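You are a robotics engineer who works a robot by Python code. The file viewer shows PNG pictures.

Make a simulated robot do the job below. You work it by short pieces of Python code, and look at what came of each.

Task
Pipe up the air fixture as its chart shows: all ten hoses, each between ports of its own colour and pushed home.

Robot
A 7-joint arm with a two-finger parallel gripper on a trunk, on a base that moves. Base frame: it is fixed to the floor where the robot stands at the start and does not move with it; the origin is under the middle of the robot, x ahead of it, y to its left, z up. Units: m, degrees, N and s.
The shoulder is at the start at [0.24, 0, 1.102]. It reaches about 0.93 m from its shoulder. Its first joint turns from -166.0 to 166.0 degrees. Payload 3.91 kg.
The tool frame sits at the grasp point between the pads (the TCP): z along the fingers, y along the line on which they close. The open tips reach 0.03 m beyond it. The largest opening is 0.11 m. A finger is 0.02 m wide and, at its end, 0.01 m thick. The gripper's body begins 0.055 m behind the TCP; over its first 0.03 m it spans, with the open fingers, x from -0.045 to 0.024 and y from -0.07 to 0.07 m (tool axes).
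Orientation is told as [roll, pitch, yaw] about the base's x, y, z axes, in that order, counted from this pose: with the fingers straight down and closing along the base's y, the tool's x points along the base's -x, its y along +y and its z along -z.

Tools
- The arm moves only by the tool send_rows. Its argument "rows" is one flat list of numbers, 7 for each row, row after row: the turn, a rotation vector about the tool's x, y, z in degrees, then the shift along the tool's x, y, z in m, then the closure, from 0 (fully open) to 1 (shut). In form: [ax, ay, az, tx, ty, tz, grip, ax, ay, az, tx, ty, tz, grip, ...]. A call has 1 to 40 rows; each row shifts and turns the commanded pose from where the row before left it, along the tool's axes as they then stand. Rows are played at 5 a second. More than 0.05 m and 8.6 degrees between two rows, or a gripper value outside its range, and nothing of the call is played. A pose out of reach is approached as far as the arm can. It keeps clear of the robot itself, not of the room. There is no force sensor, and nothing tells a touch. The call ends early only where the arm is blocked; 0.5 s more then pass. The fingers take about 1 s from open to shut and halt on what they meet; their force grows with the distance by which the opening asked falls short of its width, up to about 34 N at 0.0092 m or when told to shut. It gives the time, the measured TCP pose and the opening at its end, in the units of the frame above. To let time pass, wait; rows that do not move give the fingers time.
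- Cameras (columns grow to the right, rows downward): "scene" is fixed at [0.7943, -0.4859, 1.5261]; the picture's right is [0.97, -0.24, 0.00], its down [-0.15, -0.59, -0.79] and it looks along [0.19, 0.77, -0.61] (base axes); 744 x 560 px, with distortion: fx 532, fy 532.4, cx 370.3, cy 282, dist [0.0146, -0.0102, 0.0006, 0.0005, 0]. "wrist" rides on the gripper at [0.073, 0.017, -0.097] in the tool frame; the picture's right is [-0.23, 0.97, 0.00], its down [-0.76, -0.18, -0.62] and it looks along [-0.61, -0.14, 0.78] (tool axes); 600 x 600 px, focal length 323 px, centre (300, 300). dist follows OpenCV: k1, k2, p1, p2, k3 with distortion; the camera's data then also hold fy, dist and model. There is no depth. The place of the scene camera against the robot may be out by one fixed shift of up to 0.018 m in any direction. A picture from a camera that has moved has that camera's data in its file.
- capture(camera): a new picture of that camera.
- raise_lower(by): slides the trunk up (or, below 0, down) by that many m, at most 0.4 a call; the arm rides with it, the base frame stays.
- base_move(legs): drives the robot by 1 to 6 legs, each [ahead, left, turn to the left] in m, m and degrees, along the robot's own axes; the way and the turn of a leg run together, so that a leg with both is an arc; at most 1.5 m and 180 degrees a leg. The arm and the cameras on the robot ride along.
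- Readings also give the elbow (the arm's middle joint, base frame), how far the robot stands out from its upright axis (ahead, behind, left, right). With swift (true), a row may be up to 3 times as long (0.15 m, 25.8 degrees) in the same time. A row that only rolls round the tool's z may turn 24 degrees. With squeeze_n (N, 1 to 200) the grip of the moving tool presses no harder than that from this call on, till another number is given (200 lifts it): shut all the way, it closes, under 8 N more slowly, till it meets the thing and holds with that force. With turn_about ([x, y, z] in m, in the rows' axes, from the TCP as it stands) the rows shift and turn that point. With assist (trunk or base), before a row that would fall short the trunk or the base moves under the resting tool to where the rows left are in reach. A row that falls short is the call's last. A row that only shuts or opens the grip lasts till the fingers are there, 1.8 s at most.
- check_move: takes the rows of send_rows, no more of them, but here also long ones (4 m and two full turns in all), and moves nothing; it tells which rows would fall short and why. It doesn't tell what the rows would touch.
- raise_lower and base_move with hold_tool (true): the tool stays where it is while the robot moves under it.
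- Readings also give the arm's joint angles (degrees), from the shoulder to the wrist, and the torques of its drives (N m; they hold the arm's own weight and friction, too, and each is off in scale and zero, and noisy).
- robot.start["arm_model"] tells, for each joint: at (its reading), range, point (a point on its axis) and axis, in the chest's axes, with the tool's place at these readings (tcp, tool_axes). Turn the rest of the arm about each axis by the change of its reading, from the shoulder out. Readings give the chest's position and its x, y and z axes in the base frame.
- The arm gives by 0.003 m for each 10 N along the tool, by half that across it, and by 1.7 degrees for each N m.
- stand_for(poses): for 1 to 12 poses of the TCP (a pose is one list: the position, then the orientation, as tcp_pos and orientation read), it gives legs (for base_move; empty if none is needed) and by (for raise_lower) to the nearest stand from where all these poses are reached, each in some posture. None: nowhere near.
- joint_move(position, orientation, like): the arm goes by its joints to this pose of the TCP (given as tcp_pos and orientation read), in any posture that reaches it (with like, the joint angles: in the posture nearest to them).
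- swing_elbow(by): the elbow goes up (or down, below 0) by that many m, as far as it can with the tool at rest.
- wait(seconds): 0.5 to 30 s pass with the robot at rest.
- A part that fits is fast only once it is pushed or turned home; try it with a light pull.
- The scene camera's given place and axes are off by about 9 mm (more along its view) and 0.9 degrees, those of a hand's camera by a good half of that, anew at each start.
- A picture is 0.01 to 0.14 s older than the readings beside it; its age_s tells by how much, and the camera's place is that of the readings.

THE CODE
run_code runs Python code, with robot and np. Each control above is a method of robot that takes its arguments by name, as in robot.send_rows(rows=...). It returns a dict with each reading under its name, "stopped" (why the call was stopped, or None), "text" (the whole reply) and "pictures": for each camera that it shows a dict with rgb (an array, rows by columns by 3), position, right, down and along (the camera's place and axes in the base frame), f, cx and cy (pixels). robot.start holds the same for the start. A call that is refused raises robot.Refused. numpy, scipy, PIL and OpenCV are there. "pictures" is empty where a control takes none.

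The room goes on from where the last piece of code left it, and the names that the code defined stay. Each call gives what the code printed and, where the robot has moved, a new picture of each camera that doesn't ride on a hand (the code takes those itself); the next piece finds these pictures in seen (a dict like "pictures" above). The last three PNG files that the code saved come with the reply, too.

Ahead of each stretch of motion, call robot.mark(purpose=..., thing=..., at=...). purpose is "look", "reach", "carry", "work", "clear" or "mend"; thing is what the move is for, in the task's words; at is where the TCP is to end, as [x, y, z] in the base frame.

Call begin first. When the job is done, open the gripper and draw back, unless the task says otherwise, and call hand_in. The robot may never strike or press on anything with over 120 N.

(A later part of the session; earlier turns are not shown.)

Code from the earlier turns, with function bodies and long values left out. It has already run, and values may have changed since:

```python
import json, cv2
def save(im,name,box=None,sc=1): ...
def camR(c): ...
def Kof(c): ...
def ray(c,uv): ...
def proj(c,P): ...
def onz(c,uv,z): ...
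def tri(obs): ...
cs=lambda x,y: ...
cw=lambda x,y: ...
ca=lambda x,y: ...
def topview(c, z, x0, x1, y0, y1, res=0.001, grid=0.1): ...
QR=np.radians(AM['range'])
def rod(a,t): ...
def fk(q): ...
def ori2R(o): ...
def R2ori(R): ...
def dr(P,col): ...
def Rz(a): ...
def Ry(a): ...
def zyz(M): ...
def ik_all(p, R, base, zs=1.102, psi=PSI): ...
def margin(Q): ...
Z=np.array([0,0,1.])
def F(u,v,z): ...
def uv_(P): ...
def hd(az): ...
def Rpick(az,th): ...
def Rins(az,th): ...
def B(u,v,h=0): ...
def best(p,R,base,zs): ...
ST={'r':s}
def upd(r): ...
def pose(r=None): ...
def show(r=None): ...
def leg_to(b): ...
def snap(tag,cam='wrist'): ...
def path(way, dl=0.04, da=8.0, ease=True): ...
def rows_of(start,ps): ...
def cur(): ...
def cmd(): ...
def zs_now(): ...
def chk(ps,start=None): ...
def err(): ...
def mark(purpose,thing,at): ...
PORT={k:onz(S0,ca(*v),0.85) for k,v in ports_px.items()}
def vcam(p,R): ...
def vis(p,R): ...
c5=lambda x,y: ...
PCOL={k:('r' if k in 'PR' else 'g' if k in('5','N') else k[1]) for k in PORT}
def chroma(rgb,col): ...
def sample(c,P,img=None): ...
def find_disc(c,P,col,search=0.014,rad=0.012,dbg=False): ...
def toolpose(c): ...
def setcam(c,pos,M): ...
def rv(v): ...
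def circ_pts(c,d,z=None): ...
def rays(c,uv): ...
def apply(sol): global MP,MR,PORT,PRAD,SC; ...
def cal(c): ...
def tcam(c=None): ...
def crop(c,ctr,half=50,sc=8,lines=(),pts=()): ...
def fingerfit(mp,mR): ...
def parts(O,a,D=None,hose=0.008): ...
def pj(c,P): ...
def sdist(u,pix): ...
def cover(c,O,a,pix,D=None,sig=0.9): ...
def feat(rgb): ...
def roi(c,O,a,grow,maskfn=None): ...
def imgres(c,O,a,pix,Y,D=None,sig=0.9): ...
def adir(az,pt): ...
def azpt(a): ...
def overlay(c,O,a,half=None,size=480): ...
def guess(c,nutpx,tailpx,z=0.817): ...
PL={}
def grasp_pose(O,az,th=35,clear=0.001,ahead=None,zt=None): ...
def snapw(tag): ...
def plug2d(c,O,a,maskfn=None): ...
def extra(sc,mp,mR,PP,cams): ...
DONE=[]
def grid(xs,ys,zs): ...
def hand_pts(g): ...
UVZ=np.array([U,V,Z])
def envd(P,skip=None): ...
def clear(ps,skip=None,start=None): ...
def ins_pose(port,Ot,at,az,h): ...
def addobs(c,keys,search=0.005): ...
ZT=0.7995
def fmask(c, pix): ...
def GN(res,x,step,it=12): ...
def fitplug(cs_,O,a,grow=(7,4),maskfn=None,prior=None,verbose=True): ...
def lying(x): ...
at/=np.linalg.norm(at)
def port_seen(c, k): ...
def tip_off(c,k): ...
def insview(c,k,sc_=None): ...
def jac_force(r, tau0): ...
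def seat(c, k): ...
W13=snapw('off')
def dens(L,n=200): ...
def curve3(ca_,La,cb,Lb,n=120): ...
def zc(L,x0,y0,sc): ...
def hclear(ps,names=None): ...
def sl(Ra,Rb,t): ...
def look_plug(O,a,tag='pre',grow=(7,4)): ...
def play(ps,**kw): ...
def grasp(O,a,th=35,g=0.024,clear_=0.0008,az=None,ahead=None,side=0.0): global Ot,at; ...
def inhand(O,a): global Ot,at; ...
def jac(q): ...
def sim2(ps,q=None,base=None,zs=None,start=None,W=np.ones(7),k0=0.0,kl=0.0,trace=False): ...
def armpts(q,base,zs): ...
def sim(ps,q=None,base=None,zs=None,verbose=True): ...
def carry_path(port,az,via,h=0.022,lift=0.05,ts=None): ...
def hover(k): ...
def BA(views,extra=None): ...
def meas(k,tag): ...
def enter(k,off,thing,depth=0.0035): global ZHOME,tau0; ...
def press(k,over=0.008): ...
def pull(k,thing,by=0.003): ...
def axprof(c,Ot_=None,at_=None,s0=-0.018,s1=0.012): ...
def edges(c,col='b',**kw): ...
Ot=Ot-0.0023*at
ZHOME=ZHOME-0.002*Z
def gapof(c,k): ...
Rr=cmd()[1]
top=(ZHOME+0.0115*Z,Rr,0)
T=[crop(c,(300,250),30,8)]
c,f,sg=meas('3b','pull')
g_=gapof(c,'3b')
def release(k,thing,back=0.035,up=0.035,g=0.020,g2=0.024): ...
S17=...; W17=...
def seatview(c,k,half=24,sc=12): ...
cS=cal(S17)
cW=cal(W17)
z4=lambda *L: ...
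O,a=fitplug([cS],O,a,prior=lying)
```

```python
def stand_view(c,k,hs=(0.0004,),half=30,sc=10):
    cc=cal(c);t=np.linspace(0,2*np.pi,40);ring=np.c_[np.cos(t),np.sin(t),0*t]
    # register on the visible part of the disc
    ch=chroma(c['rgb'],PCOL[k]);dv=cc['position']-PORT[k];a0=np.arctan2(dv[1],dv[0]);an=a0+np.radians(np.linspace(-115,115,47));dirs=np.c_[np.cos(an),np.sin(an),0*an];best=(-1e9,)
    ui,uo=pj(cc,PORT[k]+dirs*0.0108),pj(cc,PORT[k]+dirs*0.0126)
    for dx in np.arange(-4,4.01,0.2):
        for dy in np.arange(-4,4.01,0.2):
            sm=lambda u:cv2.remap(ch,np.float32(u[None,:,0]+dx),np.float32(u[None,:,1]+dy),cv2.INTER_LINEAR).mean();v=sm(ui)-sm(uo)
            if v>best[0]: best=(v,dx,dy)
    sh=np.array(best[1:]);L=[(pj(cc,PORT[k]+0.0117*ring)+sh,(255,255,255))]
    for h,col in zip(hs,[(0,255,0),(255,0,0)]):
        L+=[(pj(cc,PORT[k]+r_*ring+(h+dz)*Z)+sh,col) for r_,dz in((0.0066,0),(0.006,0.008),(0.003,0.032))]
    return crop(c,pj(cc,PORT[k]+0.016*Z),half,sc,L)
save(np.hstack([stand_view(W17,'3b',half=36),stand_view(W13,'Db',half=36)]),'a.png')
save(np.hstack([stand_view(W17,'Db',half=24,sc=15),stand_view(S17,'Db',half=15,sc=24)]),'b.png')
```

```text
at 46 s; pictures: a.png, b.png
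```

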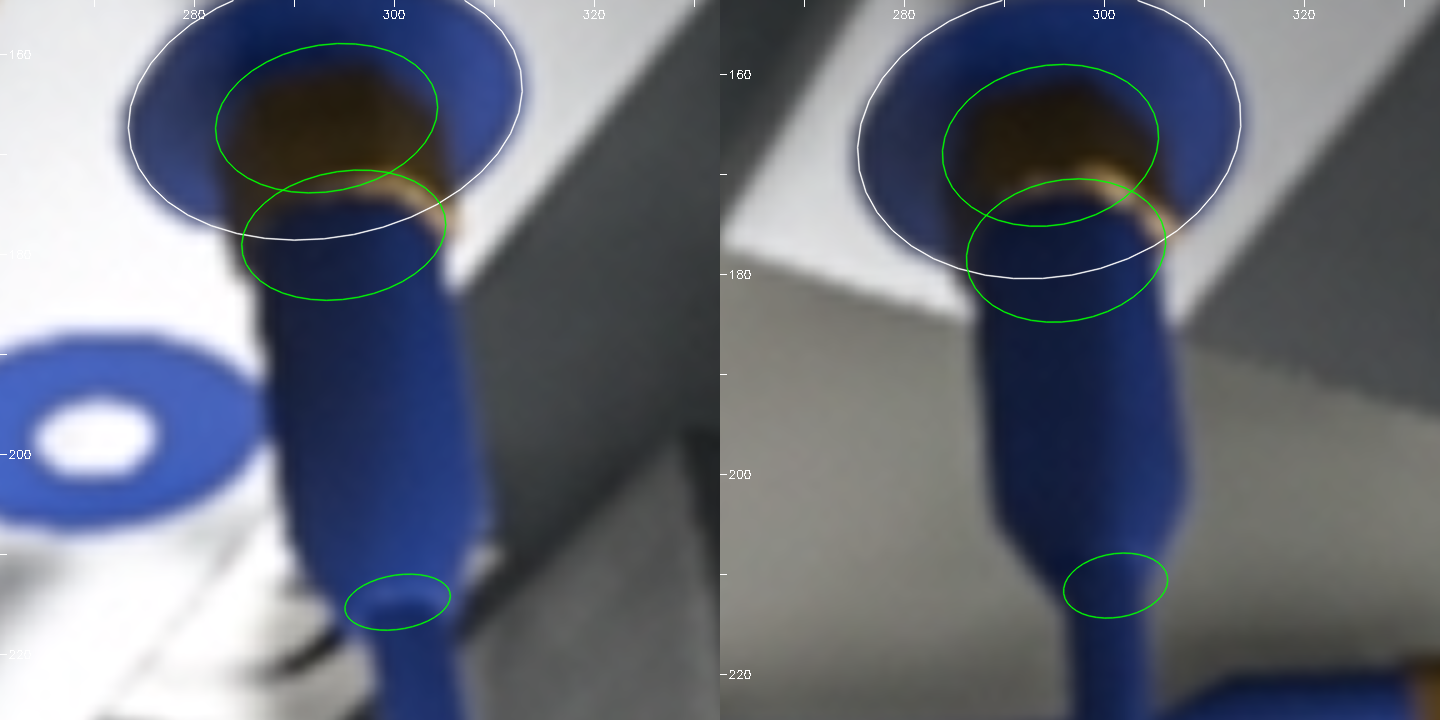

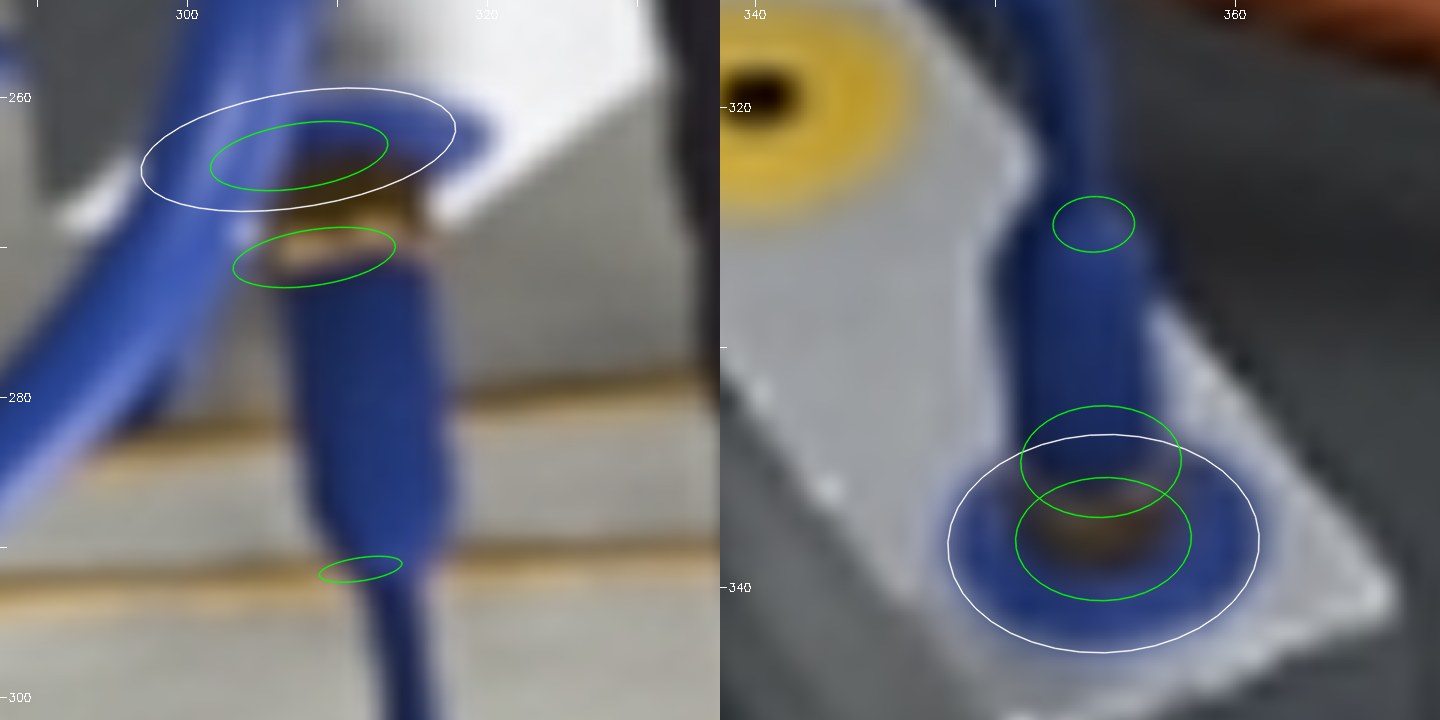

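```python
pq=ZHOME+0.004*Z
mark('mend','blue hose at valve 3',pq)
play(path([cmd(),(pq+0.008*Z-0.008*Rr[:,2],Rr,0.024),(pq,Rr,0.024)],dl=0.02));show()
c=snapw('re');Ot=Ot+0.002*at;print('before closing',gapof(c,'3b'));T=[crop(c,(300,250),30,8)]
play([(pq,Rr,0)]);tau0=np.array(ST['r']['joint torques']);c,f,sg=meas('3b','shut');print(gapof(c,'3b'));T.append(crop(c,(300,250),30,8))
play(path([cmd(),(pq-0.0075*Z,Rr,0)],dl=0.004));c,f,sg=meas('3b','press');print(gapof(c,'3b'));T.append(crop(c,(300,250),30,8))
save(np.hstack(T),'a.png')
```

```text
t 47.1 uvz [0.8342 0.0812 0.8888] ori [-0.9, -36.9, -33.3] gap 0.0246 q [4.6, 108.5, -108.1, 132.0, -90.5, 101.1, -5.6] elbow [ 0.9112 -0.1127  1.2057] base [0.3413, -0.0253, 16.7] chest z 1.1024 stopped None
before closing (np.float64(2.05), (np.float64(1.0), np.float64(1.7)))
shut err [ 0.5 -1.2  0.1] force [0. 0. 0.] nut-port [ 0.2 -0.7  2.7] seat 2.8 gap 0.0126
(np.float64(2.1), (np.float64(0.5), np.float64(0.9)))
press err [-0.9 -0.3  6.7] force [-0.1 -0.3 12.2] nut-port [-0.8 -0.7  1.9] seat 1.1 gap 0.0125
(np.float64(0.6), (np.float64(0.4), np.float64(0.6)))
at 49 s; pictures: scene, a.png
```

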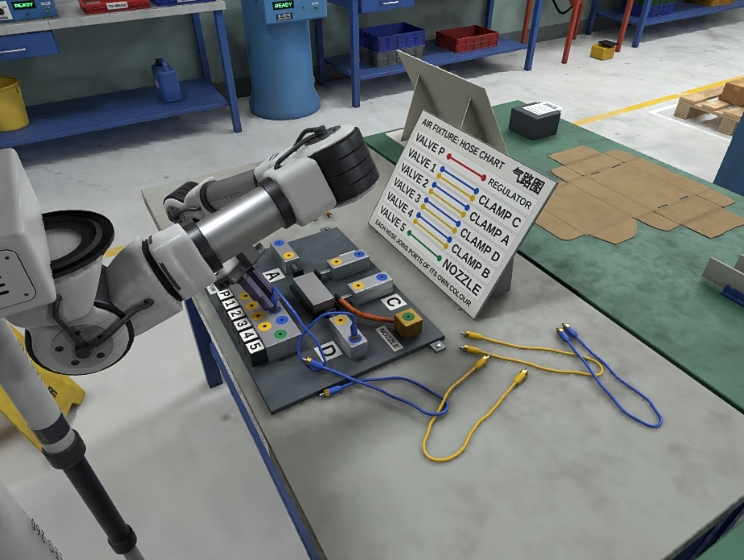

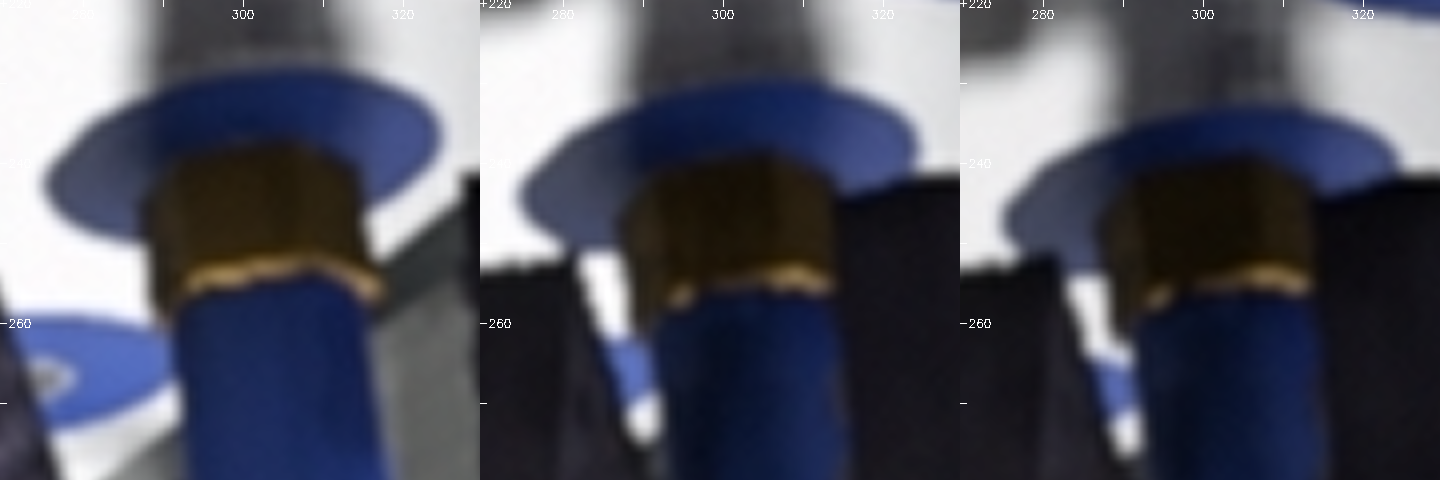

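```python
pn=pq-0.0018*Z
mark('clear','blue hose at valve 3',pn)
play([(pn,Rr,0)]);c,f,sg=meas('3b','ease');print(gapof(c,'3b'));T=[crop(c,(300,250),30,8)]
play([(pn,Rr,0.021)]);c,f,sg=meas('3b','open');print(gapof(c,'3b'));T.append(crop(c,(300,250),30,8))
r=upd(robot.wait(seconds=1.0));c,f,sg=meas('3b','open2');print(gapof(c,'3b'));T.append(crop(c,(300,250),30,8))
save(np.hstack(T),'a.png')
```

```text
ease err [-0.7 -0.6  1.2] force [ 1.9  0.6 -0.9] nut-port [-0.7 -0.   2.1] seat 1.1 gap 0.0125
(np.float64(0.6), (np.float64(0.5), np.float64(0.5)))
open err [-0.9 -0.8 -0.5] force [ 0.1  0.  -0.6] nut-port [-1.  -1.1  1.2] seat 1.4 gap 0.0213
(np.float64(0.85), (np.float64(0.3), np.float64(0.8)))
open2 err [-0.8 -0.6 -0.5] force [ 0.2 -0.4 -1. ] nut-port [-1.  -0.9  1.2] seat 1.3 gap 0.0213
(np.float64(0.85), (np.float64(0.2), np.float64(0.7)))
at 51 s; pictures: scene, a.png
```

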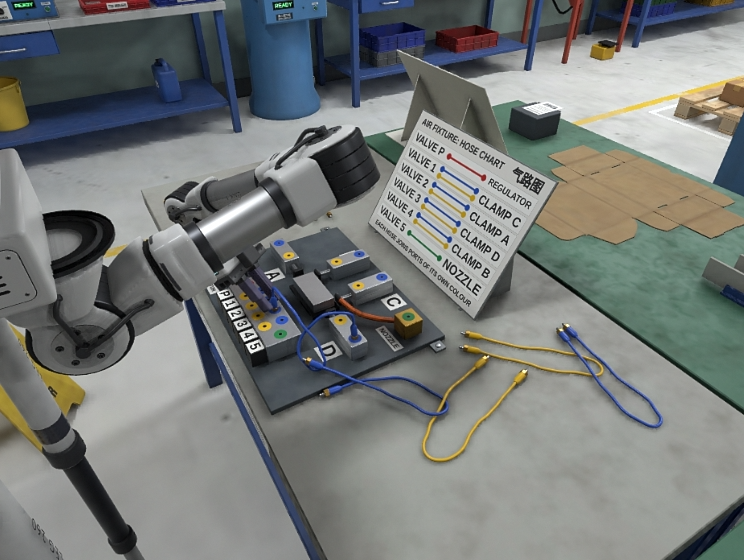

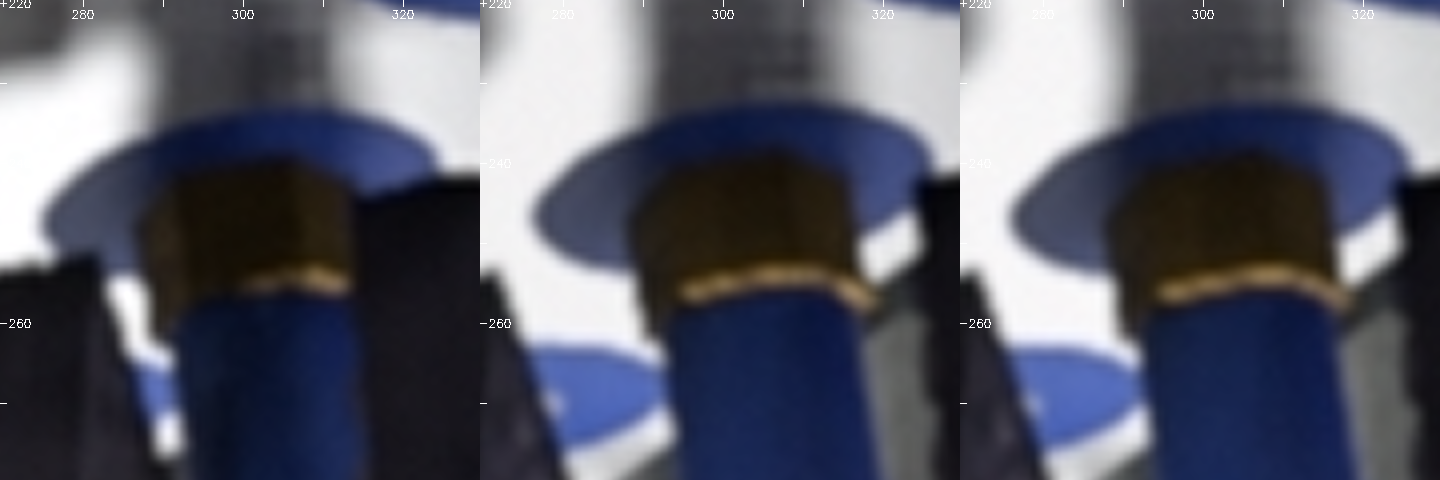

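```python
OT0=np.array([0.0039,0,0.0403]);AT0=np.array([np.sin(np.radians(35)),0,np.cos(np.radians(35))])
def insP(k,az,h=0.0,th=35):
    if th==35: return ins_pose(k,OT0,AT0,az,h)
    p,R=grasp_pose(F(0,0,ZT+0.0066),0,th,0.0008);return ins_pose(k,R.T@(F(0,0,ZT+0.0066)-p),R.T@hd(0),az,h)
def pickP(u,v,az,th=35): return grasp_pose(F(u,v,ZT+0.0066),az,th)
def hop(a,b,z=1.0,g=0.024,turn=None):
    m=(a[0]+b[0])/2;m[2]=max(z,m[2])
    return path([(a[0],a[1],g),(a[0]+0.05*Z,sl(a[1],b[1],.05),g),(m,sl(a[1],b[1],.5),g),(b[0]+0.05*Z,sl(a[1],b[1],.95),g),(b[0],b[1],g)])
def chain(q,base,zs,seq,start=None):
    Rb=Rz(np.radians(base[2]));p,R,_,_=fk(np.radians(q));a=(np.array([base[0],base[1],zs])+Rb@([0.14,0,0]+p),Rb@R)
    for nm,b in seq:
        print('%-10s'%nm,end=' ');q,m,cl=sim(hop(a,b),q,base,zs);a=b
    return q
p0,R0_,_=cmd();up=(p0-0.03*R0_[:,2]+0.085*Z,R0_,0.021);psu=path([cmd(),(p0-0.02*R0_[:,2]+0.015*Z,R0_,0.021),up],dl=0.03);qu=sim(psu)[0]
for bb in(B(0.38,-0.30),B(0.33,-0.32)):
    print(bb)
    chain(qu,bb,1.102,[('Db',insP('Db',50)),('B2 hose',(F(0.965,-0.235,0.835),Rpick(125,80))),('Y1a',pickP(1.146,-0.204,22)),('Dy',insP('Dy',-20)),('Y1b',pickP(1.1,-0.26,22)),('3y',insP('3y',0)),('B2',pickP(0.85,-0.25,90)),('4b',insP('4b',10)),('B2',pickP(0.85,-0.25,70)),('Bb',insP('Bb',10)),('B3',pickP(1.33,-0.22,75)),('Cb',insP('Cb',0)),('Y2',pickP(1.13,-0.165,132)),('Cy',insP('Cy',0))])
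```

```text
n 5 q [  8. 117. -92. 131. -76. 107. -11.] margin 7 (j2 row 4) maxstep 4 arm clear 157 ('fore', 'box3', 0) elbow [ 0.88 -0.13  1.27]
(np.float64(0.4489260236268074), np.float64(-0.1812882382026567), np.float64(16.3))
Db         n 15 q [  45.   97. -103.  148. -130.   58. -115.] margin -2 (j4 row 10) maxstep 10 arm clear 170 ('fore', 'Db', 14) elbow [ 0.9  -0.53  1.14]
B2 hose    n 17 q [  57.   96. -104.  129.  -86.   69.  -56.] margin 0 (j4 row 0) maxstep 10 arm clear 185 ('fore', 'Db', 0) elbow [ 0.84 -0.58  1.13]
Y1a        n 16 q [  68.   66. -107.  129. -162.   54.   55.] margin 2 (j5 row 15) maxstep 13 arm clear 65 ('elbow', 'box0', 15) elbow [ 0.77 -0.59  0.94]
Dy         n 21 q [  -4.  117. -115.  127. -101.   85.  -30.] margin 0 (j2 row 15) maxstep 9 arm clear 88 ('elbow', 'box0', 0) elbow [ 0.95 -0.25  1.25]
Y1b        n 21 q [  85.   65. -112.  136. -159.   50.   45.] margin 0 (j2 row 4) maxstep 8 arm clear 58 ('elbow', 'box0', 20) elbow [ 0.68 -0.61  0.94]
3y         n 23 q [ -26.  120. -115.  129.  -99.   83.  -27.] margin -5 (j2 row 16) maxstep 9 arm clear 79 ('elbow', 'box0', 0) elbow [ 0.89 -0.13  1.27]
B2         n 18 q [ 111.   70. -115.  139.  -72.   64.  -70.] margin -9 (j4 row 10) maxstep 11 arm clear 96 ('elbow', 'box0', 17) elbow [ 0.53 -0.62  0.96]
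4b         n 18 q [ -13.  119. -113.  138. -110.   80.  -36.] margin -7 (j4 row 6) maxstep 9 arm clear 107 ('elbow', 'box0', 0) elbow [ 0.93 -0.2   1.27]
B2         n 20 q [ 126.   70. -124.  148.  -85.   53.  -57.] margin -15 (j4 row 12) maxstep 10 arm clear 96 ('fore', 'box0', 19) elbow [ 0.45 -0.59  0.96]
Bb         n 20 q [  -9.  104. -111.   95. -114.   72.  -78.] margin -9 (j4 row 3) maxstep 13 arm clear 115 ('fore', 'box0', 0) elbow [ 0.96 -0.21  1.18]
B3         n 19 q [ 34.  70. -78.  48. -60.  65. -77.] margin 17 (j2 row 2) maxstep 7 arm clear 96 ('elbow', 'box0', 18) elbow [ 0.92 -0.46  0.99]
Cb         n 19 q [   2.  107. -111.  108. -115.   76.  -67.] margin 14 (j2 row 16) maxstep 7 arm clear 111 ('elbow', 'box0', 0) elbow [ 0.97 -0.28  1.19]
Y2         n 15 q [  31.   75.  -91.   58.  -49.   96. -106.] margin 13 (j2 row 1) maxstep 8 arm clear 97 ('fore', 'box0', 14) elbow [ 0.94 -0.45  1.01]
Cy         n 15 q [  -1.  109. -112.  115. -113.   79.  -59.] margin 11 (j2 row 12) maxstep 8 arm clear 121 ('fore', 'box0', 0) elbow [ 0.96 -0.26  1.21]
(np.float64(0.4065490932064638), np.float64(-0.21451767948819983), np.float64(16.3))
Db         n 15 q [  42.   97. -102.  138. -125.   55. -120.] margin 3 (j4 row 9) maxstep 10 arm clear 170 ('fore', 'Db', 14) elbow [ 0.86 -0.53  1.14]
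B2 hose    n 17 q [  50.   96. -104.  119.  -82.   69.  -59.] margin 8 (j4 row 0) maxstep 9 arm clear 185 ('fore', 'Db', 0) elbow [ 0.83 -0.57  1.13]
Y1a        n 16 q [  59.   69. -104.  120. -159.   52.   58.] margin 4 (j5 row 15) maxstep 14 arm clear 81 ('elbow', 'box0', 15) elbow [ 0.77 -0.59  0.96]
Dy         n 21 q [  -4.  117. -117.  119. -102.   81.  -38.] margin 0 (j2 row 15) maxstep 8 arm clear 104 ('elbow', 'box0', 0) elbow [ 0.9  -0.27  1.25]
Y1b        n 21 q [  73.   68. -108.  128. -158.   49.   51.] margin 0 (j2 row 4) maxstep 8 arm clear 74 ('elbow', 'box0', 20) elbow [ 0.7  -0.63  0.96]
3y         n 23 q [ -23.  120. -118.  124. -101.   79.  -35.] margin -6 (j2 row 16) maxstep 8 arm clear 96 ('elbow', 'box0', 0) elbow [ 0.85 -0.17  1.27]
B2         n 18 q [  97.   75. -113.  134.  -67.   53.  -68.] margin -3 (j2 row 3) maxstep 10 arm clear 97 ('fore', 'box0', 17) elbow [ 0.56 -0.67  0.99]
4b         n 18 q [ -10.  120. -115.  132. -111.   75.  -44.] margin -1 (j2 row 14) maxstep 9 arm clear 119 ('fore', 'box0', 0) elbow [ 0.88 -0.23  1.27]
B2         n 20 q [ 107.   76. -121.  144.  -86.   39.  -47.] margin -7 (j4 row 13) maxstep 8 arm clear 97 ('fore', 'box0', 19) elbow [ 0.5  -0.66  1.  ]
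Bb         n 20 q [ -13.  104. -115.   83. -110.   66.  -85.] margin -3 (j4 row 3) maxstep 10 arm clear 118 ('fore', 'box0', 0) elbow [ 0.91 -0.21  1.18]
B3         n 19 q [ 14.  76. -75.  13. -51.  73. -91.] margin -7 (j4 row 16) maxstep 21 arm clear 98 ('fore', 'box0', 18) elbow [ 0.92 -0.37  1.02]
Cb         n 19 q [ -80.   68. -111.  -75.  -71.   68. -167.] margin -92 (j4 row 17) maxstep 16 arm clear 90 ('elbow', 'box2', 18) elbow [0.59 0.01 0.96]
Y2         n 15 q [  -4.   78.  -75.   -8.  -64.  116. -131.] margin -92 (j4 row 0) maxstep 9 arm clear 97 ('fore', 'box0', 14) elbow [ 0.92 -0.26  1.04]
Cy         n 15 q [ -89.   65. -111.  -83.  -70.   71. -166.] margin -101 (j4 row 14) maxstep 10 arm clear 106 ('fore', '3b', 14) elbow [0.54 0.   0.94]
at 51 s; pictures: none, as the robot has not moved
```

```python
def bm(pR,base,zs):
    Q,EL=ik_all(pR[0],pR[1],base,zs)
    m=(Q[:,2]<0)&(Q[:,5]>0)&(Q[:,1]>0)&(EL[:,2]>0.93) if len(Q) else []
    if not np.any(m): return -9
    M=np.minimum(Q[m]-np.degrees(QR[:,0]),np.degrees(QR[:,1])-Q[m]);M[:,3]=np.minimum(M[:,3],Q[m,3]-25);return int(M.min(1).max())
seq=[('Db50',insP('Db',50,.03)),('B2h',(F(0.965,-0.235,0.835),Rpick(125,80))),('Y1a',pickP(1.146,-0.204,22)),('Dy',insP('Dy',-20,.05)),('3y',insP('3y',0,.05)),('B2',pickP(0.85,-0.25,90)),('4b',insP('4b',0,.05)),('Bb',insP('Bb',10,.05)),('Cb',insP('Cb',0,.05)),('1b',insP('1b',0,.05)),('Y2',pickP(1.13,-0.165,132)),('B3',pickP(1.33,-0.22,75))]
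print([n for n,_ in seq])
for zs in(1.10,1.16):
  for u in(0.16,0.22,0.28,0.34):
    for v in(-0.3,-0.2,-0.1):
        print(zs,u,v,[bm(p,B(u,v),zs) for n,p in seq])
```

```text
['Db50', 'B2h', 'Y1a', 'Dy', '3y', 'B2', '4b', 'Bb', 'Cb', '1b', 'Y2', 'B3']
1.1 0.16 -0.3 [19, 34, 25, 22, 21, 43, 24, 20, 36, 23, -9, -9]
1.1 0.16 -0.2 [4, 32, 39, 24, 19, 44, 20, 36, 36, 23, -9, -9]
1.1 0.16 -0.1 [7, 32, 52, 25, 8, 38, 11, 38, 37, 20, -9, -9]
1.1 0.22 -0.3 [25, 34, 17, 20, 20, 32, 20, 36, 32, 21, -9, -9]
1.1 0.22 -0.2 [14, 34, 30, 20, 12, 41, 11, 35, 33, 20, -9, -9]
1.1 0.22 -0.1 [1, 31, 50, 18, -9, 38, 1, 36, 33, 12, -9, -9]
1.1 0.28 -0.3 [14, 34, 12, 17, 15, 22, 18, 33, 30, 18, -9, -9]
1.1 0.28 -0.2 [11, 34, 24, 17, 6, 31, 4, 33, 29, 18, -9, -9]
1.1 0.28 -0.1 [-9, 32, 43, 8, -9, 38, -9, 33, 32, 4, -9, -9]
1.1 0.34 -0.3 [4, 25, 6, 16, 15, 13, 14, 30, 26, 16, 13, -9]
1.1 0.34 -0.2 [0, 25, 18, 9, 1, 23, -9, 29, 26, 14, 6, -9]
1.1 0.34 -0.1 [2, 31, 32, -9, -9, 37, -9, 28, 21, -9, -9, -9]
1.16 0.16 -0.3 [23, 38, 20, 27, 25, 47, 27, 19, 38, 27, -9, -9]
1.16 0.16 -0.2 [8, 36, 36, 27, 20, 43, 21, 38, 37, 26, -9, -9]
1.16 0.16 -0.1 [8, 37, 46, 29, 9, 37, 11, 38, 37, 21, -9, -9]
1.16 0.22 -0.3 [26, 39, 12, 23, 22, 37, 24, 38, 35, 25, -9, -9]
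1.16 0.22 -0.2 [19, 38, 26, 25, 12, 42, 12, 36, 35, 24, -9, -9]
1.16 0.22 -0.1 [3, 36, 48, 19, 0, 37, 2, 36, 35, 12, -9, -9]
1.16 0.28 -0.3 [16, 38, 7, 21, 20, 27, 20, 36, 33, 21, -9, -9]
1.16 0.28 -0.2 [12, 38, 21, 18, 6, 36, 5, 34, 34, 20, -9, -9]
1.16 0.28 -0.1 [7, 37, 40, 9, -9, 37, -9, 34, 33, 5, -9, -9]
1.16 0.34 -0.3 [6, 27, 0, 19, 18, 18, 15, 34, 30, 21, -1, -9]
1.16 0.34 -0.2 [2, 28, 15, 10, 2, 28, -9, 34, 29, 15, -9, -9]
1.16 0.34 -0.1 [4, 33, 36, 0, -9, 35, -9, 29, 22, -9, -9, -9]
at 51 s; pictures: none, as the robot has not moved
```

```python
mark('clear','blue hose at valve 3',up[0])
r=play(psu);show()
W18=snapw('off');save(stand_view(W18,'3b',half=30,sc=12),'a.png')
def drive(b,purpose,thing):
    p,R=pose();x,y,h=ST['r']['robot x, y, heading'];pe=np.r_[b[0],b[1],0]+Rz(np.radians(b[2]-h))@(p-[x,y,0])
    mark(purpose,thing,pe);r=upd(robot.base_move(legs=[leg_to(b)]));ST['cmd']=None;show();print('base uv',uv_(np.r_[r['robot x, y, heading'][:2],0]))
    c=snap('moved');p,R=toolpose(c);ST['cmd']=(p,R,ST['g']);return c
W19=drive(B(0.19,-0.28),'mend','blue hose at clamp D');save(W19['rgb'],'b.png',None,1.5)
```

```text
t 52.4 uvz [0.8211 0.0945 0.9969] ori [-0.8, -36.9, -33.2] gap 0.0213 q [7.5, 116.6, -91.9, 130.9, -76.1, 108.1, -10.2] elbow [ 0.887  -0.1234  1.2634] base [0.3413, -0.0253, 16.7] chest z 1.1017 stopped None
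t 54.5 uvz [ 0.6927 -0.0661  0.9968] ori [-0.8, -36.9, -33.7] gap 0.0213 q [7.4, 116.7, -91.9, 130.9, -76.0, 108.1, -10.2] elbow [ 0.759  -0.2876  1.2644] base [0.2626, -0.214, 16.2] chest z 1.1027 stopped None
base uv [ 0.192  -0.2791  0.    ]
at 55 s; pictures: scene, a.png, b.png
```

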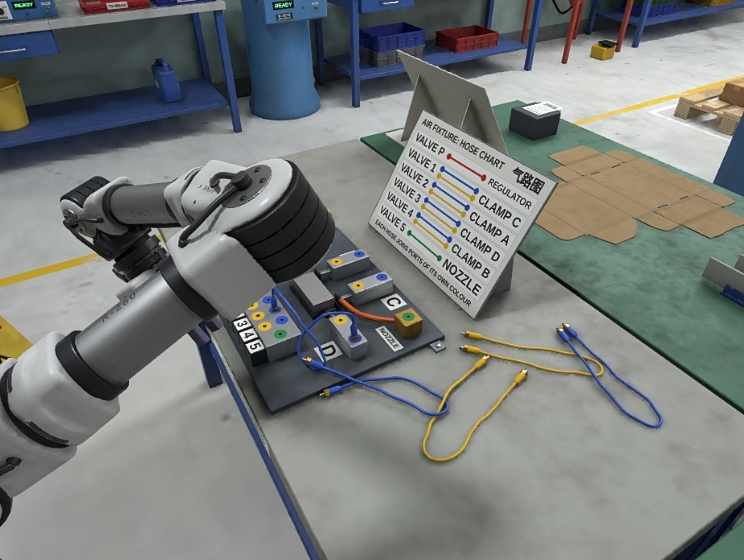

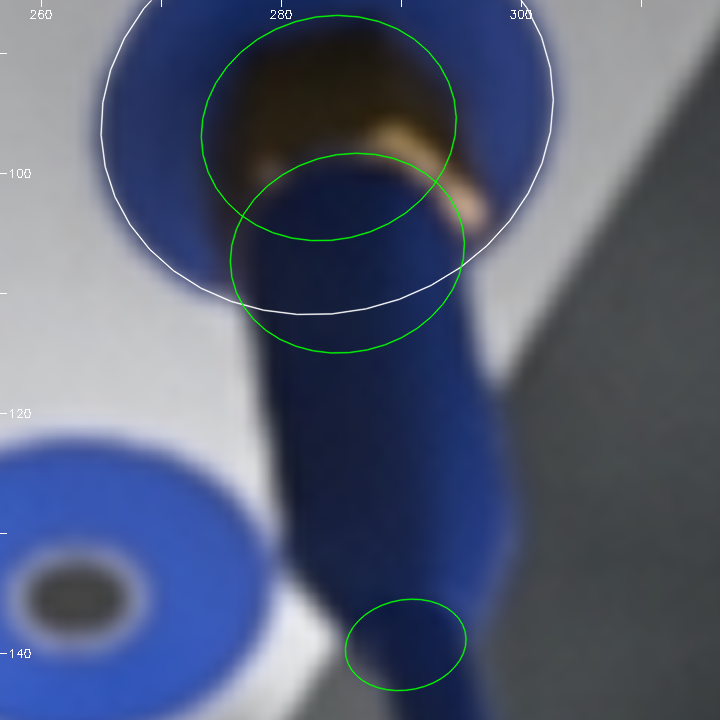

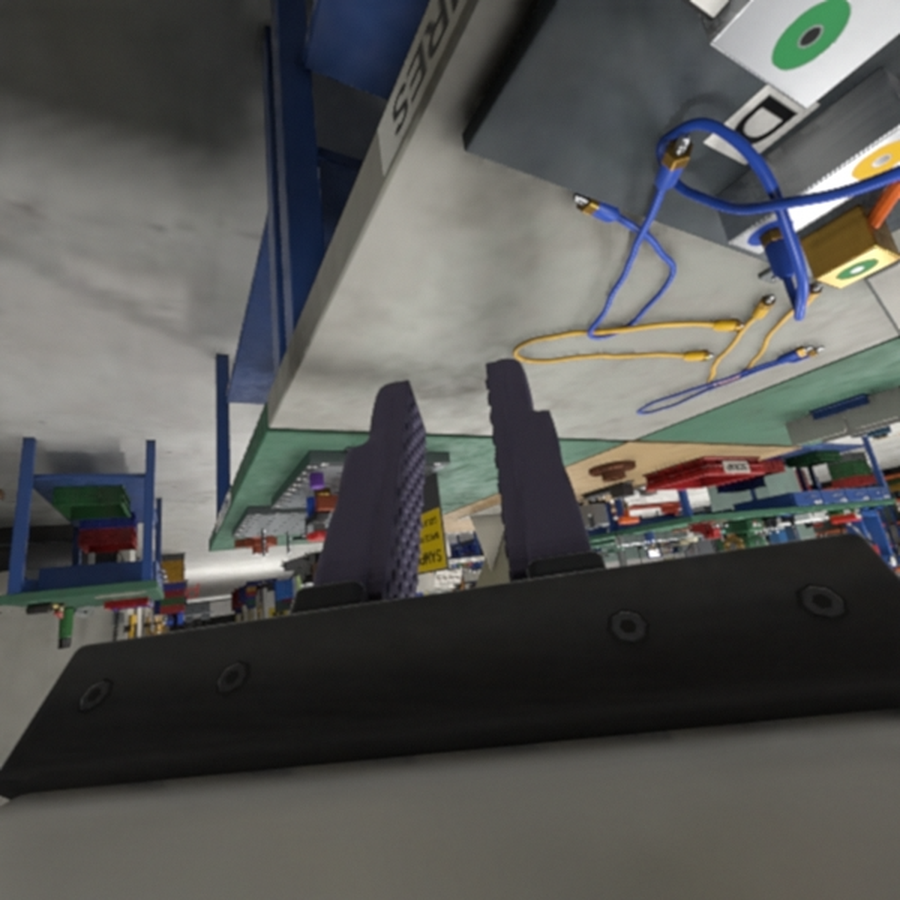

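```python
S19=snap('moved','scene');cS=cal(S19);cW=cal(W19);w15=lambda *L:zc(L,0,0,1.5)
H=curve3(cS,z4((467,245),(462,205),(400,190),(330,200),(255,270),(216,350),(240,420),(295,450),(335,410),(310,330),(250,260),(205,200)),cW,w15((798,285),(800,317),(790,240),(770,185),(740,145),(700,126),(668,138),(664,165),(690,192),(735,207),(800,200),(898,178)))
print((H@UVZ.T)[::3].round(3));HOSES={'B1':H}
H2=curve3(cS,z4((330,438),(480,497),(630,562),(720,602),(790,637),(850,652),(890,615),(800,540),(680,485),(540,493),(412,527)),cW,w15((663,190),(645,225),(620,275),(607,302),(596,322),(592,335),(612,335),(645,305),(672,270),(648,238),(617,215)))
print((H2@UVZ.T)[::2].round(3));HOSES['B2']=H2
addobs(W19,['5','N','Dy'])
pD,RD_=insP('Db',70,0.002)
preD=(pD-0.022*hd(70)+0.012*Z,RD_,0.022)
p0,R0_,_=cmd()
ps=path([cmd(),(F(0.80,-0.16,0.985),sl(R0_,RD_,.55),0.022),(preD[0]-0.025*hd(70)+0.03*Z,sl(R0_,RD_,.95),0.022),preD]);sim(ps);clear(ps);hclear(ps);hclear([(pD,RD_,0.022)]);print(chk(ps))
```

```text
[[ 0.945 -0.074  0.887]
 [ 0.933 -0.072  0.909]
 [ 0.909 -0.062  0.914]
 [ 0.888 -0.051  0.905]
 [ 0.873 -0.043  0.885]
 [ 0.858 -0.041  0.864]
 [ 0.846 -0.048  0.842]
 [ 0.848 -0.067  0.825]
 [ 0.865 -0.081  0.815]
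 [ 0.879 -0.082  0.836]
 [ 0.878 -0.067  0.858]
 [ 0.87  -0.05   0.875]
 [ 0.862 -0.031  0.891]
 [ 0.864 -0.008  0.898]]
[[ 0.875 -0.095  0.826]
 [ 0.89  -0.112  0.821]
 [ 0.892 -0.132  0.833]
 [ 0.901 -0.152  0.837]
 [ 0.914 -0.172  0.835]
 [ 0.929 -0.189  0.831]
 [ 0.946 -0.202  0.82 ]
 [ 0.962 -0.215  0.809]
 [ 0.977 -0.232  0.803]
 [ 0.988 -0.253  0.805]
 [ 1.006 -0.264  0.807]
 [ 1.022 -0.249  0.807]
 [ 1.022 -0.227  0.8  ]
 [ 1.015 -0.205  0.8  ]
 [ 1.005 -0.184  0.802]
 [ 0.989 -0.167  0.805]
 [ 0.968 -0.155  0.805]
 [ 0.946 -0.147  0.807]
 [ 0.924 -0.14   0.808]
 [ 0.901 -0.135  0.807]]
5 off [ 1.  -0.1  0. ] r 11.74 72 0.12
n 17 q [  49.   90.  -96.  112.  -87.   50. -189.] margin -17 (j7 row 16) maxstep 15 arm clear 194 ('fore', 'Db', 16) elbow [ 0.69 -0.53  1.1 ]
clear {'fing': (14, 'Db', 16), 'body': (89, 'Db', 16), 'cam': (114, 'box0', 16), 'wrist': (155, 'Db', 16)} of 17
hose clear {'B1': (24, 'fing', 16, [0.94, -0.07, 0.89]), 'B2': (51, 'fing', 16, [0.89, -0.13, 0.83])}
hose clear {'B1': (15, 'fing', 0, [0.94, -0.07, 0.89]), 'B2': (55, 'fing', 0, [0.89, -0.11, 0.82])}
would fall short: row 5, 6, 7, 8, 9, 10 (row 5: joint 4 at its end (1 is at the shoulder); short by 0.005 m and 2.0 degrees; another posture of the arm reaches the last pose; with assist the robot looks for a place from which the rows are in reach)
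at 55 s; pictures: scene
```

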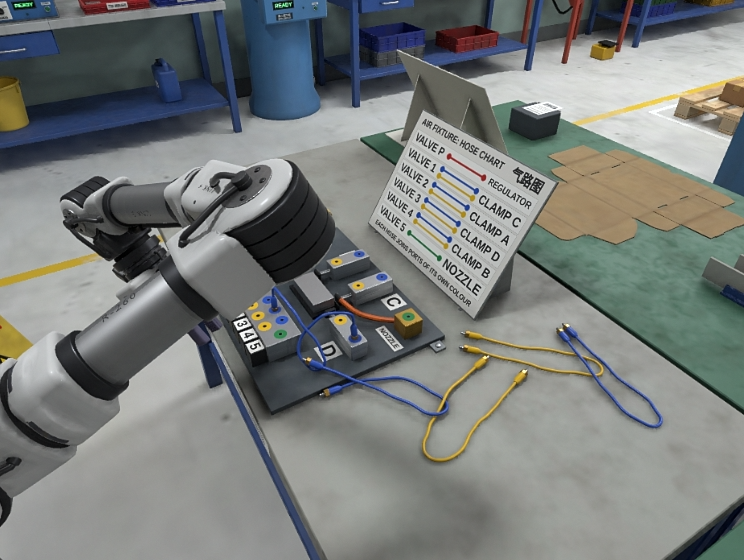

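```python
AZ=42
pD,RD_=insP('Db',AZ,0.0025)
preD=(pD-0.016*hd(AZ)+0.008*Z,RD_,0.022)
ps=path([cmd(),(F(0.86,-0.11,0.995),sl(R0_,RD_,.45),0.022),(preD[0]-0.012*hd(AZ)+0.035*Z,sl(R0_,RD_,.95),0.022),preD]);q_,m,cl=sim(ps);clear(ps);hclear(ps);hclear([(pD,RD_,0.022)]);t=chk(ps);print(t)
if t.startswith('every'):
    mark('mend','blue hose at clamp D',preD[0]);r=play(ps);show()
    c=snapw('preD');d=port_seen(c,'Db');print(d and uv_(d['C']-PORT['Db'])*1000)
    save(np.hstack([cv2.resize(c['rgb'],(720,720)),stand_view(c,'Db',half=36)]),'a.png')
```

```text
n 14 q [  45.   99. -102.  122. -114.   48. -134.] margin 7 (j6 row 0) maxstep 12 arm clear 188 ('fore', 'Db', 13) elbow [ 0.71 -0.51  1.15]
clear {'fing': (9, 'Db', 13), 'body': (82, 'Db', 13), 'cam': (108, 'box1', 13), 'wrist': (150, 'Db', 13)} of 14
hose clear {'B1': (15, 'fing', 12, [0.91, -0.06, 0.91]), 'B2': (54, 'fing', 13, [0.87, -0.09, 0.83])}
hose clear {'B1': (10, 'fing', 0, [0.91, -0.06, 0.91]), 'B2': (62, 'fing', 0, [0.88, -0.1, 0.82])}
every row is in reach
t 57.9 uvz [ 0.9168 -0.1012  0.8926] ori [-0.1, -35.0, 58.3] gap 0.0213 q [45.7, 95.4, -100.4, 122.1, -115.5, 50.8, -135.1] elbow [ 0.7078 -0.5116  1.1338] base [0.2624, -0.2144, 16.2] chest z 1.1059 stopped None
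[2.7838 1.3552 0.    ]
at 58 s; pictures: scene, a.png
```

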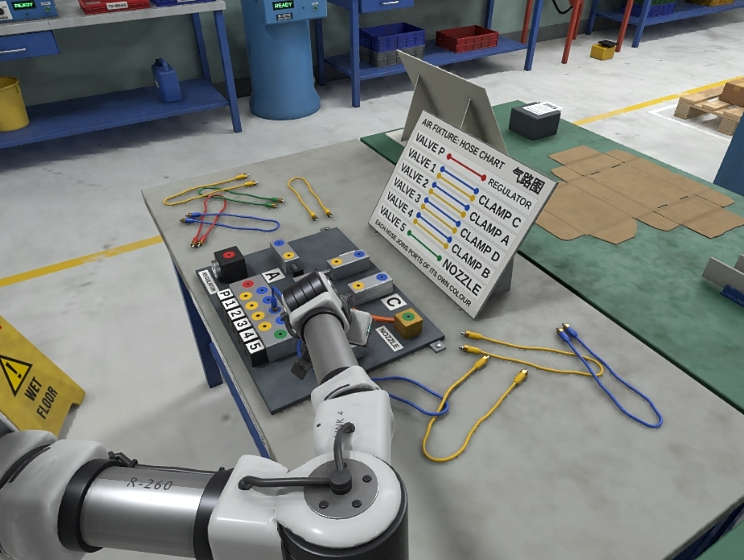

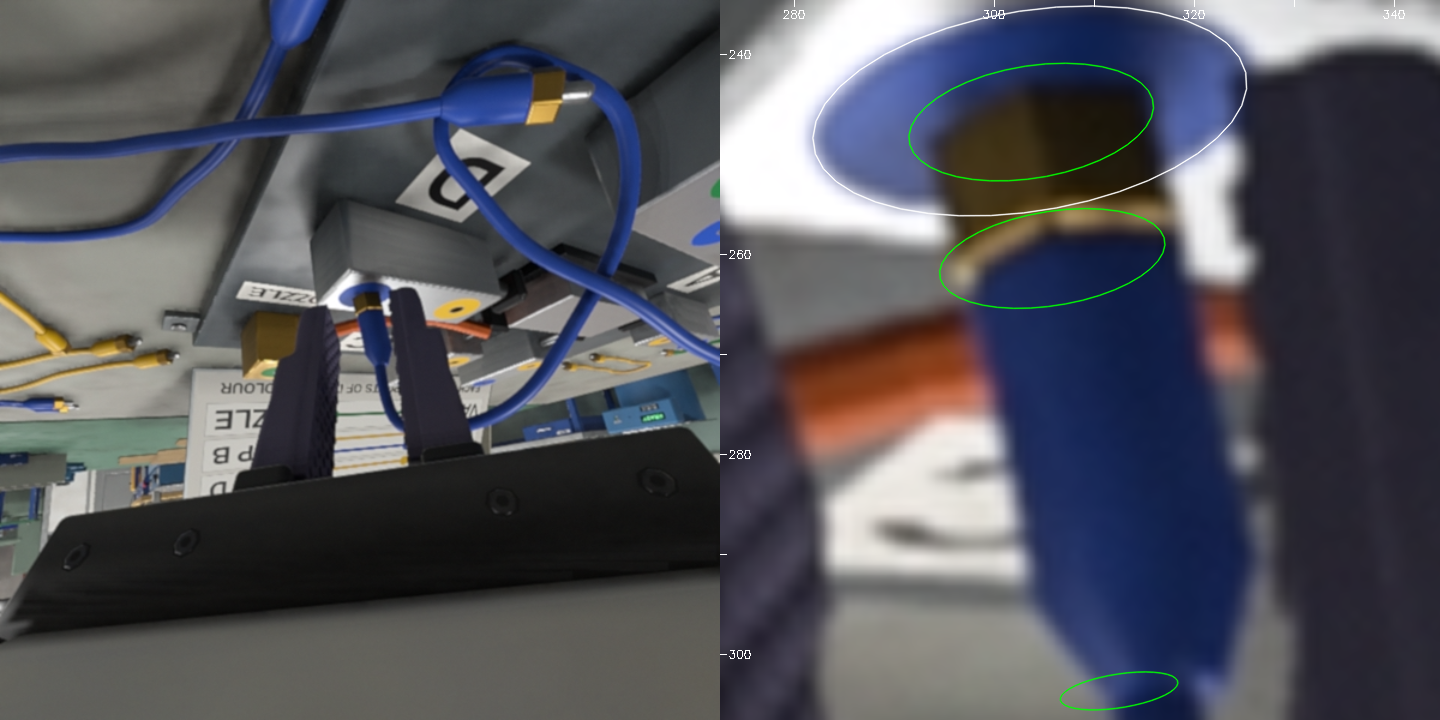

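```python
def disc_shift(c,k,span=115,rng=6):
    cc=cal(c);ch=chroma(c['rgb'],PCOL[k]);dv=cc['position']-PORT[k];a0=np.arctan2(dv[1],dv[0]);an=a0+np.radians(np.linspace(-span,span,61));dirs=np.c_[np.cos(an),np.sin(an),0*an];best=(-1e9,)
    ui,uo=pj(cc,PORT[k]+dirs*0.0109),pj(cc,PORT[k]+dirs*0.0127);ctr=np.zeros(2)
    for st,rg in((0.5,rng),(0.1,0.6)):
        for dx in np.arange(-rg,rg+.01,st)+ctr[0]:
            for dy in np.arange(-rg,rg+.01,st)+ctr[1]:
                sm=lambda u:cv2.remap(ch,np.float32(u[None,:,0]+dx),np.float32(u[None,:,1]+dy),cv2.INTER_LINEAR).mean();v=sm(ui)-sm(uo)
                if v>best[0]: best=(v,dx,dy)
        ctr=np.array(best[1:])
    return ctr,best[0]
def port_est(c,k,span=180):
    cc=cal(c);sh,v=disc_shift(c,k,span,8);d=ray(cc,pj(cc,PORT[k])+sh);P=cc['position']+d*((PORT[k]-cc['position'])@d)
    print('port',k,'shift px',sh.round(1),'contrast',round(v),'est-map',(uv_(P-PORT[k])*1000).round(1));return P
P=port_est(c,'Db',130);p_,R_=toolpose(c)
Ot=OT0.copy();at=AT0.copy();Rr=cmd()[1]
pq=cmd()[0]+(P+0.0018*Z-(p_+R_@Ot))
mark('mend','blue hose at clamp D',pq)
play(path([cmd(),(pq,Rr,0.022)],dl=0.008)+[(pq,Rr,0)]);tau0=np.array(ST['r']['joint torques']);c,f,sg=meas('Db','shut');print(gapof(c,'Db'));T=[crop(c,(300,250),30,8)]
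play(path([cmd(),(pq-0.0078*Z,Rr,0)],dl=0.004));c,f,sg=meas('Db','press');print(gapof(c,'Db'));T.append(crop(c,(300,250),30,8))
save(np.hstack(T),'a.png')
```

```text
port Db shift px [-0.8  2.9] contrast 39 est-map [ 0.9 -0.2  1.3]
shut err [ 0.   1.5 -1.1] force [0. 0. 0.] nut-port [1.3 1.6 3.5] seat 3.7 gap 0.0111
(np.float64(1.8), (np.float64(1.7), np.float64(2.1)))
press err [-2.  -0.4  5.3] force [-0.3 -1.   9.4] nut-port [0.3 0.5 2.1] seat 2.2 gap 0.0111
(np.float64(0.5), (np.float64(1.6), np.float64(1.8)))
at 60 s; pictures: scene, a.png
```

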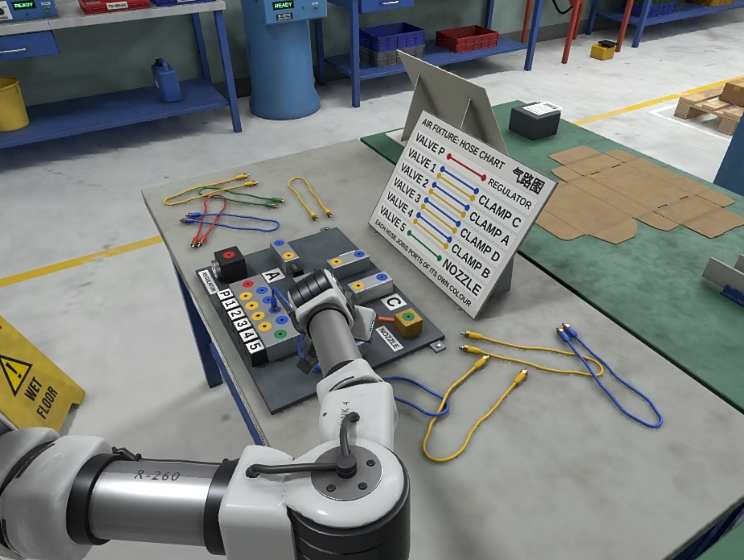

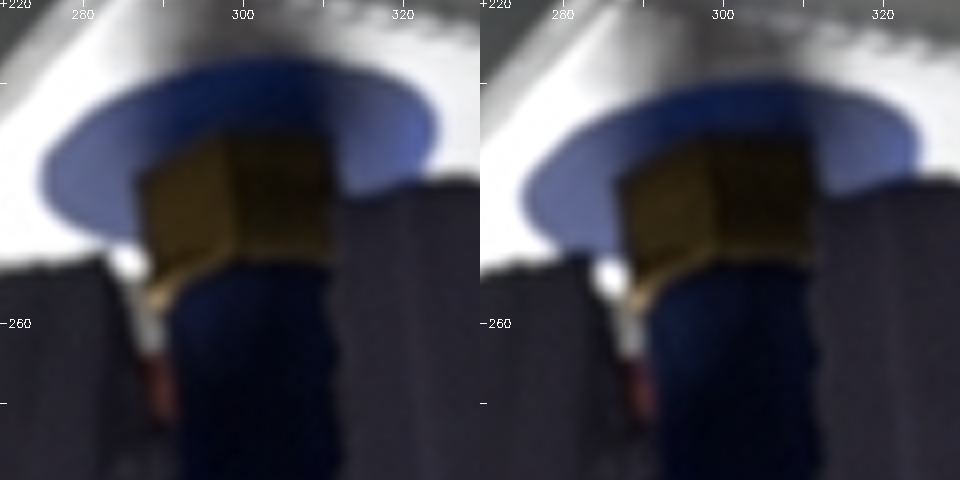

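```python
mark('work','blue hose at clamp D',pq)
play([(pq-0.0092*Z,Rr,0)]);c,f,sg=meas('Db','press');print(gapof(c,'Db'));T=[crop(c,(300,250),30,8)]
pn=pq-(3.7-sg)*0.001*Z
play(path([cmd(),(pn+0.0013*Z,Rr,0)],dl=0.005));c,f,sg=meas('Db','pull');g_=gapof(c,'Db');print(g_);T.append(crop(c,(300,250),30,8))
if g_[0]<0.75:
    mark('clear','blue hose at clamp D',cmd()[0]);play([(cmd()[0],Rr,0.022)]);c,f,sg=meas('Db','open');print(gapof(c,'Db'));T.append(crop(c,(300,250),30,8))
save(np.hstack(T),'a.png')
```

```text
press err [-2.1 -0.4  6.7] force [-1.6 -2.3 12.5] nut-port [0.2 0.6 2.1] seat 2.2 gap 0.0111
(np.float64(0.5), (np.float64(1.6), np.float64(1.8)))
pull err [-1.7 -0.2 -2.1] force [ 1.1  0.4 -0.3] nut-port [0.5 0.1 1.7] seat 2.3 gap 0.0111
(np.float64(0.65), (np.float64(1.6), np.float64(1.7)))
open err [-1.6 -0.3 -2. ] force [ 0.6 -1.  -0.3] nut-port [0.6 0.  2.1] seat 2.4 gap 0.0218
(np.float64(0.65), (np.float64(1.5), np.float64(2.0)))
at 62 s; pictures: scene, a.png
```

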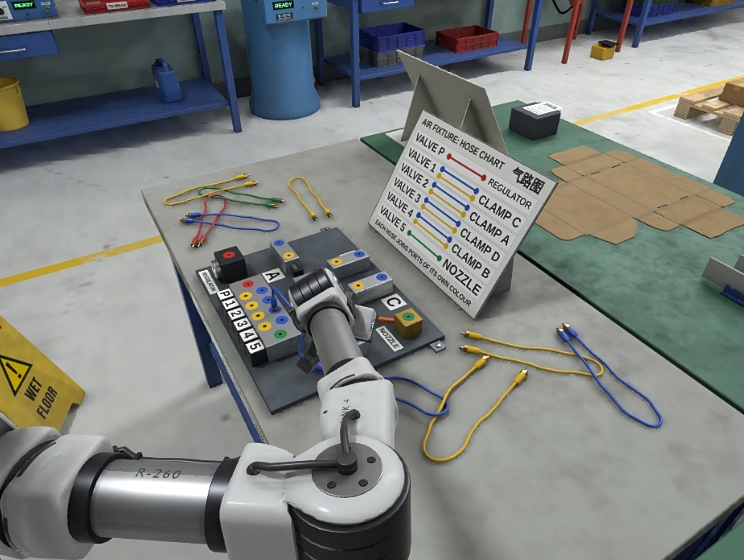

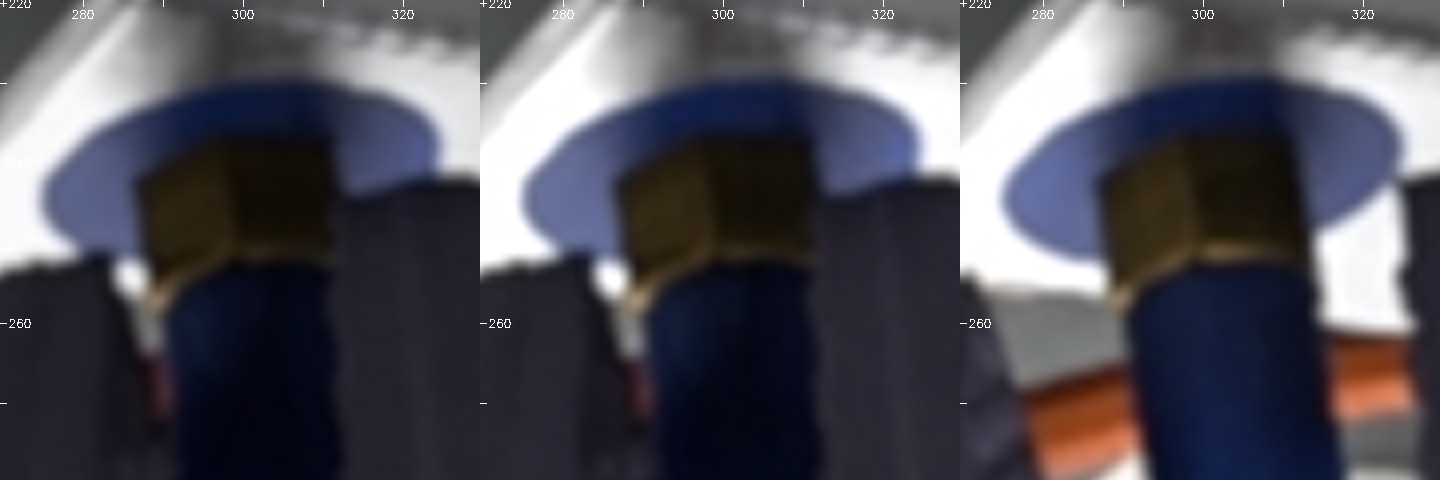

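```python
p0,R0_,_=cmd();Rh=Rpick(133,85);G=F(0.964,-0.218,0.81)
pg=G.copy();pg[2]=ZT+0.002;pg=pg-0.0295*Rh[:,2]
pre=(pg+0.03*Z,Rh,0.028)
ps=path([cmd(),(p0-0.025*hd(AZ)+0.012*Z,R0_,0.022),(F(0.925,-0.17,0.915),sl(R0_,Rh,.4),0.028),(pre[0]+0.015*Z,sl(R0_,Rh,.95),0.028),pre],dl=0.03);sim(ps);clear(ps,skip='Db');hclear(ps);print(chk(ps))
mark('mend','tangled blue hose',pre[0]);r=play(ps);show()
c=snapw('preB2');cc=cal(c);o=c['rgb'].copy();cv2.polylines(o,[np.int32(pj(cc,H2))],False,(255,0,0),1);save(o,'a.png',None,1.5)
```

```text
n 15 q [  40.   95. -101.   92.  -81.   79.  -83.] margin 23 (j4 row 1) maxstep 5 arm clear 184 ('fore', 'Db', 0) elbow [ 0.73 -0.49  1.13]
clear {'fing': (14, 'box5', 0), 'body': (88, 'box2', 0), 'cam': (106, 'box1', 0), 'wrist': (158, 'box1', 0)} of 15
hose clear {'B1': (15, 'fing', 0, [0.91, -0.06, 0.91]), 'B2': (22, 'fing', 14, [0.95, -0.21, 0.82])}
every row is in reach
t 65.4 uvz [ 0.965  -0.2194  0.8603] ori [-0.3, 5.0, -30.8] gap 0.0278 q [40.2, 95.2, -101.1, 92.5, -80.1, 78.2, -82.9] elbow [ 0.7275 -0.4881  1.133 ] base [0.2624, -0.2144, 16.2] chest z 1.1062 stopped None
at 65 s; pictures: scene, a.png
```

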